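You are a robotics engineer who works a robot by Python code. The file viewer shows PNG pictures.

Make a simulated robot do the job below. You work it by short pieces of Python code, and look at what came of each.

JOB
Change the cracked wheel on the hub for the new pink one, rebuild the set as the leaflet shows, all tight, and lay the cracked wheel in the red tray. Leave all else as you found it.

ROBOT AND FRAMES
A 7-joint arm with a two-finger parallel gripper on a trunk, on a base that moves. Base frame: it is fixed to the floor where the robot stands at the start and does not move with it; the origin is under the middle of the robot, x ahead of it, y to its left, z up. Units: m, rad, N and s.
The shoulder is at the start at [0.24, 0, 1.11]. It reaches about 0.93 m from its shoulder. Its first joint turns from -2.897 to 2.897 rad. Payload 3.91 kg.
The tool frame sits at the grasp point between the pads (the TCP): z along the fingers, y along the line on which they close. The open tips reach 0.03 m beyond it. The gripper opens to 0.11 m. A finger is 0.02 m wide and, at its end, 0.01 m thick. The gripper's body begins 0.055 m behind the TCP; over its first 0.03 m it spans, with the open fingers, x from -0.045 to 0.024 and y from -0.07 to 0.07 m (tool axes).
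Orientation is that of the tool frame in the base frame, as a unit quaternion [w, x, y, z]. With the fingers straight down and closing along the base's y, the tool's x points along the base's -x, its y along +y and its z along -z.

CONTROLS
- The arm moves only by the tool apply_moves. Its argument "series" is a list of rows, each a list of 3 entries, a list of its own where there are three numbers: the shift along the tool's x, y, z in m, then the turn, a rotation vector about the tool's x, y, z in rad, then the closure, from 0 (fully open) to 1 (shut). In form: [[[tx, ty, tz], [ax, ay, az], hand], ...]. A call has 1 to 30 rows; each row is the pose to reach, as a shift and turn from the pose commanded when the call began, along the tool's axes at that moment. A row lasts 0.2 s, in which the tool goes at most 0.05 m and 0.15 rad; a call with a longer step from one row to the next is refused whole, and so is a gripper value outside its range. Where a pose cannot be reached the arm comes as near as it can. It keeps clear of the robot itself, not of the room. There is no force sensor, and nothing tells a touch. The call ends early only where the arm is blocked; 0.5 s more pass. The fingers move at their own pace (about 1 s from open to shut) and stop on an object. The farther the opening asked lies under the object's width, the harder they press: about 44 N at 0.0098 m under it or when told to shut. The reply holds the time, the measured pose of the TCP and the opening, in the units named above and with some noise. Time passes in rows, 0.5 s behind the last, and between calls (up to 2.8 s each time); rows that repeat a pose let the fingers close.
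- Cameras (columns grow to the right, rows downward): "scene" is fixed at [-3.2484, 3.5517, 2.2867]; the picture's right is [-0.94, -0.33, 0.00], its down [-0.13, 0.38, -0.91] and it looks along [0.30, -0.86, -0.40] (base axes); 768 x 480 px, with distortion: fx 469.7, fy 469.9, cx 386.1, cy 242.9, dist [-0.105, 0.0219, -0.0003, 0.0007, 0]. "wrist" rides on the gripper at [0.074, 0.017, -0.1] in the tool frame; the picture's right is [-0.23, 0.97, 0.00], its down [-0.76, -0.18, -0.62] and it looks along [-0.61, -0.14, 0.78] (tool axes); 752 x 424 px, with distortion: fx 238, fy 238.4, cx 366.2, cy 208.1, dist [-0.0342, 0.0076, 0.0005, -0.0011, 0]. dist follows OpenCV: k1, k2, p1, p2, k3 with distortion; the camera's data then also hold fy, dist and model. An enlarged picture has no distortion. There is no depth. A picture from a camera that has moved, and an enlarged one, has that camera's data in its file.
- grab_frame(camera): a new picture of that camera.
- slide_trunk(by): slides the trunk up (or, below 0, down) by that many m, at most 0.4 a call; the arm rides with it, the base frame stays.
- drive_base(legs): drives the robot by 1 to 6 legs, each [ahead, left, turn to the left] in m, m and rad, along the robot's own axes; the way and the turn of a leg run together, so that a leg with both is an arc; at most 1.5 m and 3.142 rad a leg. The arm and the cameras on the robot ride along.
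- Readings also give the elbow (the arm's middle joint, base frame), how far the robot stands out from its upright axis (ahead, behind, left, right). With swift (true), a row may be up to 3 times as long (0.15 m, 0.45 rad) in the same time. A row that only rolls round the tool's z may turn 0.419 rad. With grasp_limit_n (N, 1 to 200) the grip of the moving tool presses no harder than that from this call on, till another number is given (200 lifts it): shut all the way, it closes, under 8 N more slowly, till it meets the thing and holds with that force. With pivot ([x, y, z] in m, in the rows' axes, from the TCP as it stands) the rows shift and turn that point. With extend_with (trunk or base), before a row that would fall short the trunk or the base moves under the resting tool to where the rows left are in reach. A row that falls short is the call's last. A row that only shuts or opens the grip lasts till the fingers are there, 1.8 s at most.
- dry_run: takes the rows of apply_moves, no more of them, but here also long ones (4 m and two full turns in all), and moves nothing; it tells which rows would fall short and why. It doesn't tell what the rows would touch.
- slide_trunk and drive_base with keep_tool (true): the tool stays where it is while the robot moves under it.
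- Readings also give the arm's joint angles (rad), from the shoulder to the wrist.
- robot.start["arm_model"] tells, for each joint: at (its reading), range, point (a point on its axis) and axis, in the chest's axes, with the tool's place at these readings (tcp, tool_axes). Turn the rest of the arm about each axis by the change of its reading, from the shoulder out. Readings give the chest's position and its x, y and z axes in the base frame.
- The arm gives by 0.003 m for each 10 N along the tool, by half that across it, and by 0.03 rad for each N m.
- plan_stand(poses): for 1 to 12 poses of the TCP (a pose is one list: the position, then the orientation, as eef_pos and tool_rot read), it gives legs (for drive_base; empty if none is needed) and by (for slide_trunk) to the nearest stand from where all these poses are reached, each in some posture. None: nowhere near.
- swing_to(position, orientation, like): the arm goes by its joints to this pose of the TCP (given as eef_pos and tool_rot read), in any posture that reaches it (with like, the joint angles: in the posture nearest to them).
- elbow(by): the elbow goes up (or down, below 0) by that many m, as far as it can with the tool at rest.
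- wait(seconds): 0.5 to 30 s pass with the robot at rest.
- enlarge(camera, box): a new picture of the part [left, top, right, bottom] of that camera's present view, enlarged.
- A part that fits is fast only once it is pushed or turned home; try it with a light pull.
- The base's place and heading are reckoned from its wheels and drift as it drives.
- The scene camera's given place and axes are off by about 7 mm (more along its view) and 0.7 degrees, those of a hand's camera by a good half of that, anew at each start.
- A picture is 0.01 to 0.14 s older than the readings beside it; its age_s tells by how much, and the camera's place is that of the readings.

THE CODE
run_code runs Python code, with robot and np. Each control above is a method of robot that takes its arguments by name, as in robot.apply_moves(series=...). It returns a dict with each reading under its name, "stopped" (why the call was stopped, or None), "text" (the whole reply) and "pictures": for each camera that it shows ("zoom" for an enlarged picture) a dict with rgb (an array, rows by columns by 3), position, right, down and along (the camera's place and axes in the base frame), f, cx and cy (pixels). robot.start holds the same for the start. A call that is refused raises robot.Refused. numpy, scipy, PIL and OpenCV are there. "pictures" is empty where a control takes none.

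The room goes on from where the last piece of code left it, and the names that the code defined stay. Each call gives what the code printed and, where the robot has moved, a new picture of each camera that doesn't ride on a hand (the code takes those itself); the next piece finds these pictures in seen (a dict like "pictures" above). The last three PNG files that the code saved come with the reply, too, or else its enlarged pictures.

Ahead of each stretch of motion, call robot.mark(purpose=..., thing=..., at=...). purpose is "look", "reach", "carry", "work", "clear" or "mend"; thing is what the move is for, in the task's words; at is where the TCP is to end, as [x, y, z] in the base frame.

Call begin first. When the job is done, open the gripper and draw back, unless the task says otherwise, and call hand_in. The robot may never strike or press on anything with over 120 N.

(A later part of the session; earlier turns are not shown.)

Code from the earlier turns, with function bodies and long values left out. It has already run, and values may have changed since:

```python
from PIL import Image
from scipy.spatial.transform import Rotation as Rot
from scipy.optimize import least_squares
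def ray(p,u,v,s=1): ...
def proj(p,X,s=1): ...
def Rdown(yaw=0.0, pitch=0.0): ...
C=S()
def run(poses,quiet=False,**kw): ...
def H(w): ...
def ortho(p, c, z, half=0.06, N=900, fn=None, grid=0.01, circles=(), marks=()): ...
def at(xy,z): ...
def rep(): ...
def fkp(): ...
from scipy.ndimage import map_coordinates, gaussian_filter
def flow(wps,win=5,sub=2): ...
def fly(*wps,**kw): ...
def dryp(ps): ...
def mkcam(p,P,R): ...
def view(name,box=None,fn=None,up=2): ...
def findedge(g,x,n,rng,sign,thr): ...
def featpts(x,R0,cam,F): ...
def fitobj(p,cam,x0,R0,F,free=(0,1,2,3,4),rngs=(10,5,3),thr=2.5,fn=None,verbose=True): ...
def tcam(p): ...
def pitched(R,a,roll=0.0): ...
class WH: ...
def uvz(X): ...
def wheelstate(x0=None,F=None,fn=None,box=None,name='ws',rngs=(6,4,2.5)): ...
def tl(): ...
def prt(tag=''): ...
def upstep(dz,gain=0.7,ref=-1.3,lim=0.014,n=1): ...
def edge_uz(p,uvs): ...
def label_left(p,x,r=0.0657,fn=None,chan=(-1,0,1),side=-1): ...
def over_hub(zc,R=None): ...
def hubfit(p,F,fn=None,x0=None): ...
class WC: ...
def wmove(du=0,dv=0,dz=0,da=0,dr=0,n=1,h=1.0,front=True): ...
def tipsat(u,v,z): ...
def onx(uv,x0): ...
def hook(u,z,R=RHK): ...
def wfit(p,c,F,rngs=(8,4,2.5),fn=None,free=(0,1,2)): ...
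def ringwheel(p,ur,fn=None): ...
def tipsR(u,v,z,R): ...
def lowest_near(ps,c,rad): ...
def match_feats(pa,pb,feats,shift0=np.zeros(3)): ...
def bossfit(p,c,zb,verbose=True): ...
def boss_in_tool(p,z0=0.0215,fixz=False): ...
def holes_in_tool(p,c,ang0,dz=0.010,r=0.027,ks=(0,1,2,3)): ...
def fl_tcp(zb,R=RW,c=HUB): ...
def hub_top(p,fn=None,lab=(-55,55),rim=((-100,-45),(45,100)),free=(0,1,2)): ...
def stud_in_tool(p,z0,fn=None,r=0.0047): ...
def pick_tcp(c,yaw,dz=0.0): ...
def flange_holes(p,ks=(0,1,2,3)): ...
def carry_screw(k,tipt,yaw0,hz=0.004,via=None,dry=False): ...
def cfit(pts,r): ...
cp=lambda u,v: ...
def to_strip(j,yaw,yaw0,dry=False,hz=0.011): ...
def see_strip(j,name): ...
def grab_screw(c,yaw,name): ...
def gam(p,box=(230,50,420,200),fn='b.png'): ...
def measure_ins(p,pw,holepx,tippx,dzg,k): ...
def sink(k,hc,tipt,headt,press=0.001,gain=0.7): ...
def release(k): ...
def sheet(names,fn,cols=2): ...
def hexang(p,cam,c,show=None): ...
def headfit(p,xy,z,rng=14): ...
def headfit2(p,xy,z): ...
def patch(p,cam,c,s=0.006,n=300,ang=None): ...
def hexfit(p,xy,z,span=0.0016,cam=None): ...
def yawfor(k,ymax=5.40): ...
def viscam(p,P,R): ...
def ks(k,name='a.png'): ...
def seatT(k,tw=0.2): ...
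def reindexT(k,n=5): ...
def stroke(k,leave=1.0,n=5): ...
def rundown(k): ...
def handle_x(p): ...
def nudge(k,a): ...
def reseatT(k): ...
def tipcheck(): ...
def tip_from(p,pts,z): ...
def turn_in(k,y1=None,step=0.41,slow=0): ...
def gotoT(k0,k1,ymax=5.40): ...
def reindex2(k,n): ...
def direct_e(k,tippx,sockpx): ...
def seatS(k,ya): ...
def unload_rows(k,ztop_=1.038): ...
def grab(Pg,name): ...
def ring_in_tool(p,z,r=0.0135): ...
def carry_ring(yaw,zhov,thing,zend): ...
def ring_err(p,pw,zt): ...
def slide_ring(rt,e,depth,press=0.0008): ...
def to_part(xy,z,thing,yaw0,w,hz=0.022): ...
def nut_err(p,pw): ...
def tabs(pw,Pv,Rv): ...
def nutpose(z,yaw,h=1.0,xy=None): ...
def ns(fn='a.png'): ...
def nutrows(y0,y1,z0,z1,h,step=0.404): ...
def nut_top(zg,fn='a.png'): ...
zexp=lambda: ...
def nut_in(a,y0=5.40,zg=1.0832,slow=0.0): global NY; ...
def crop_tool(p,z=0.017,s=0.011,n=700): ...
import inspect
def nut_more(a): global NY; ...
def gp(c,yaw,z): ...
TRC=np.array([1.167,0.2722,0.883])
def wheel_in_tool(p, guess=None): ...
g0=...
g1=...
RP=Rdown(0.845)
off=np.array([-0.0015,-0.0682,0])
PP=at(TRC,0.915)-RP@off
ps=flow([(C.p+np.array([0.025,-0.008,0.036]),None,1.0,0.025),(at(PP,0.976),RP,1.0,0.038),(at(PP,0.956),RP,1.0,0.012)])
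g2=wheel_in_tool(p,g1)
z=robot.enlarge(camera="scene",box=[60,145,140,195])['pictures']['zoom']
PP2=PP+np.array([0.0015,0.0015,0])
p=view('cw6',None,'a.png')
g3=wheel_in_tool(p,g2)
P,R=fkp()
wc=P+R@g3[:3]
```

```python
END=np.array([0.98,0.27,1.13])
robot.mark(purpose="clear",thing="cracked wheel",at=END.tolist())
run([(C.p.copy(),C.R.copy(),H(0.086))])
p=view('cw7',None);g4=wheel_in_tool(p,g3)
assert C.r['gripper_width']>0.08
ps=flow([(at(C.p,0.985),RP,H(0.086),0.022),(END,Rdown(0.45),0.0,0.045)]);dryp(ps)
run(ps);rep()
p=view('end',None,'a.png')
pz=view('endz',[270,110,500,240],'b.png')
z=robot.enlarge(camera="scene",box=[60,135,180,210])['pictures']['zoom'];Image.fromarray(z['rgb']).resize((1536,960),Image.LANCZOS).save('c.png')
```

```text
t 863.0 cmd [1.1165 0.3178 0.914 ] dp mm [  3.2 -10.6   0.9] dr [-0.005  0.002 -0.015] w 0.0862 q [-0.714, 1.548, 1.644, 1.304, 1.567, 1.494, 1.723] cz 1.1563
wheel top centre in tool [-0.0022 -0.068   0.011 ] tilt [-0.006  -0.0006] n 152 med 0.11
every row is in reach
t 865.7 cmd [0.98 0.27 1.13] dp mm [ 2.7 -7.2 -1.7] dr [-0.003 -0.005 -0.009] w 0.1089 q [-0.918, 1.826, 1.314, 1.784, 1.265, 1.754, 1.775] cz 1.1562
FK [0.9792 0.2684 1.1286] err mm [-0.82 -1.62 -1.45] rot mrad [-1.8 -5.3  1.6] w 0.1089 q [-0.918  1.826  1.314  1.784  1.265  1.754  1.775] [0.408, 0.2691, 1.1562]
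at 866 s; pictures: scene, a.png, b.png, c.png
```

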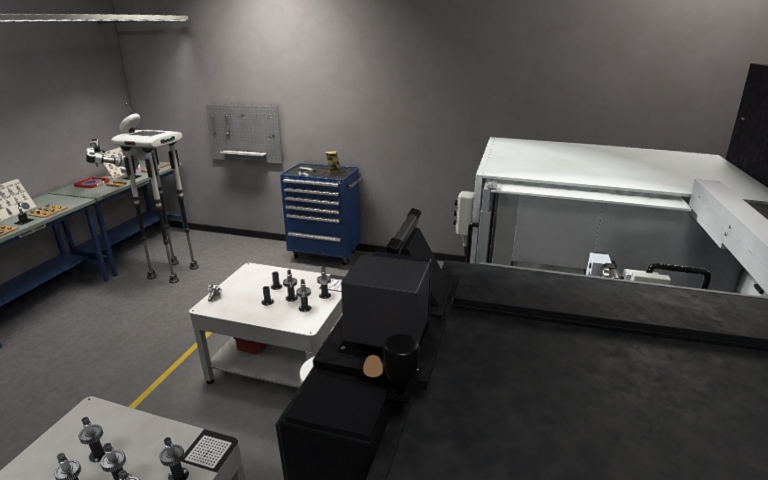

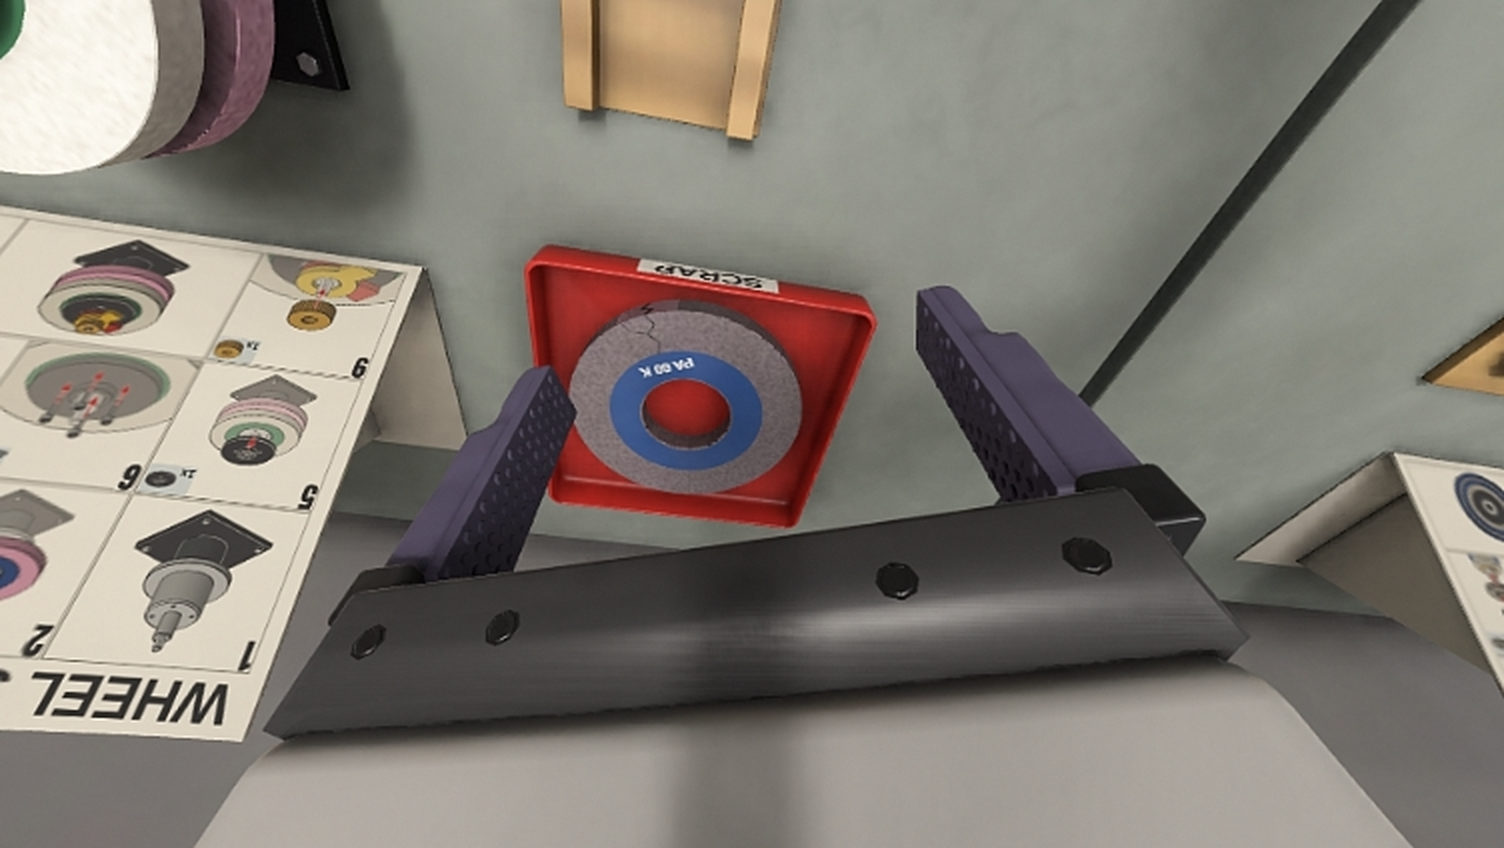

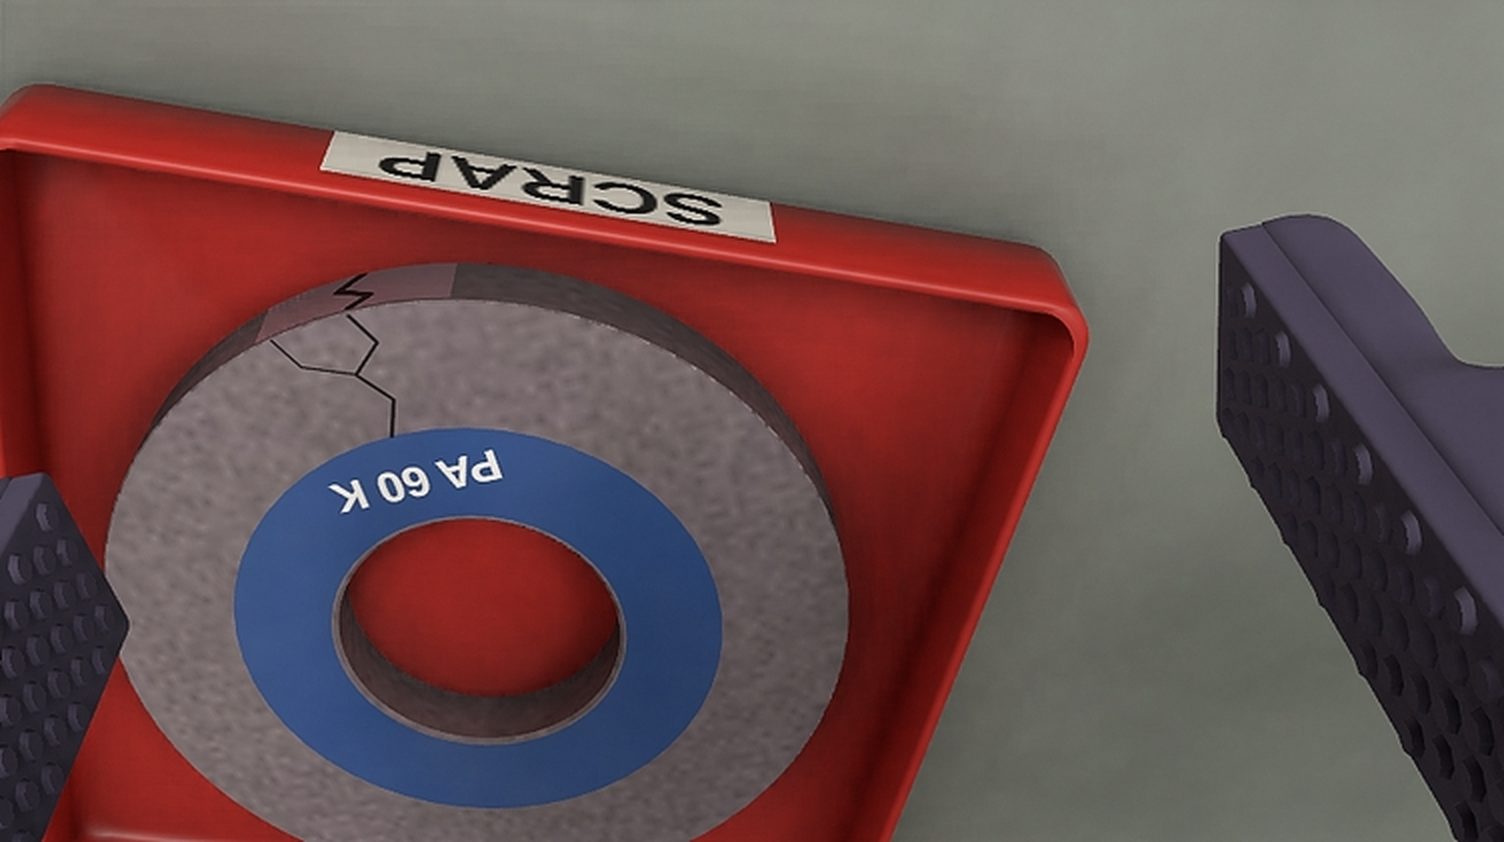

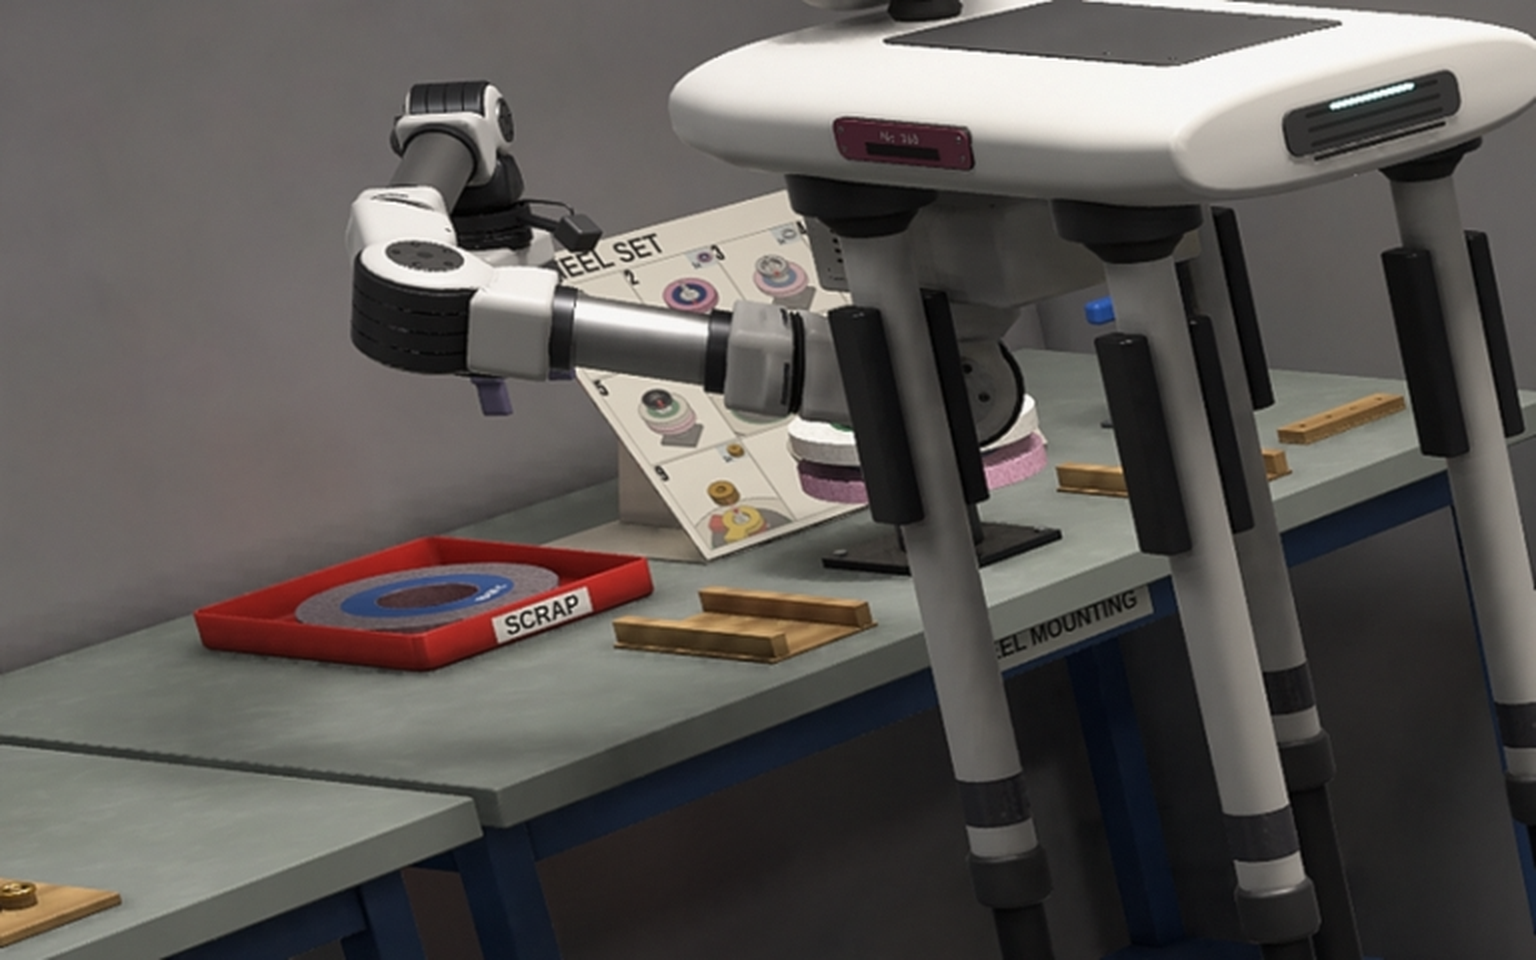

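Request:
hand_in()

```text
Handed in.
```

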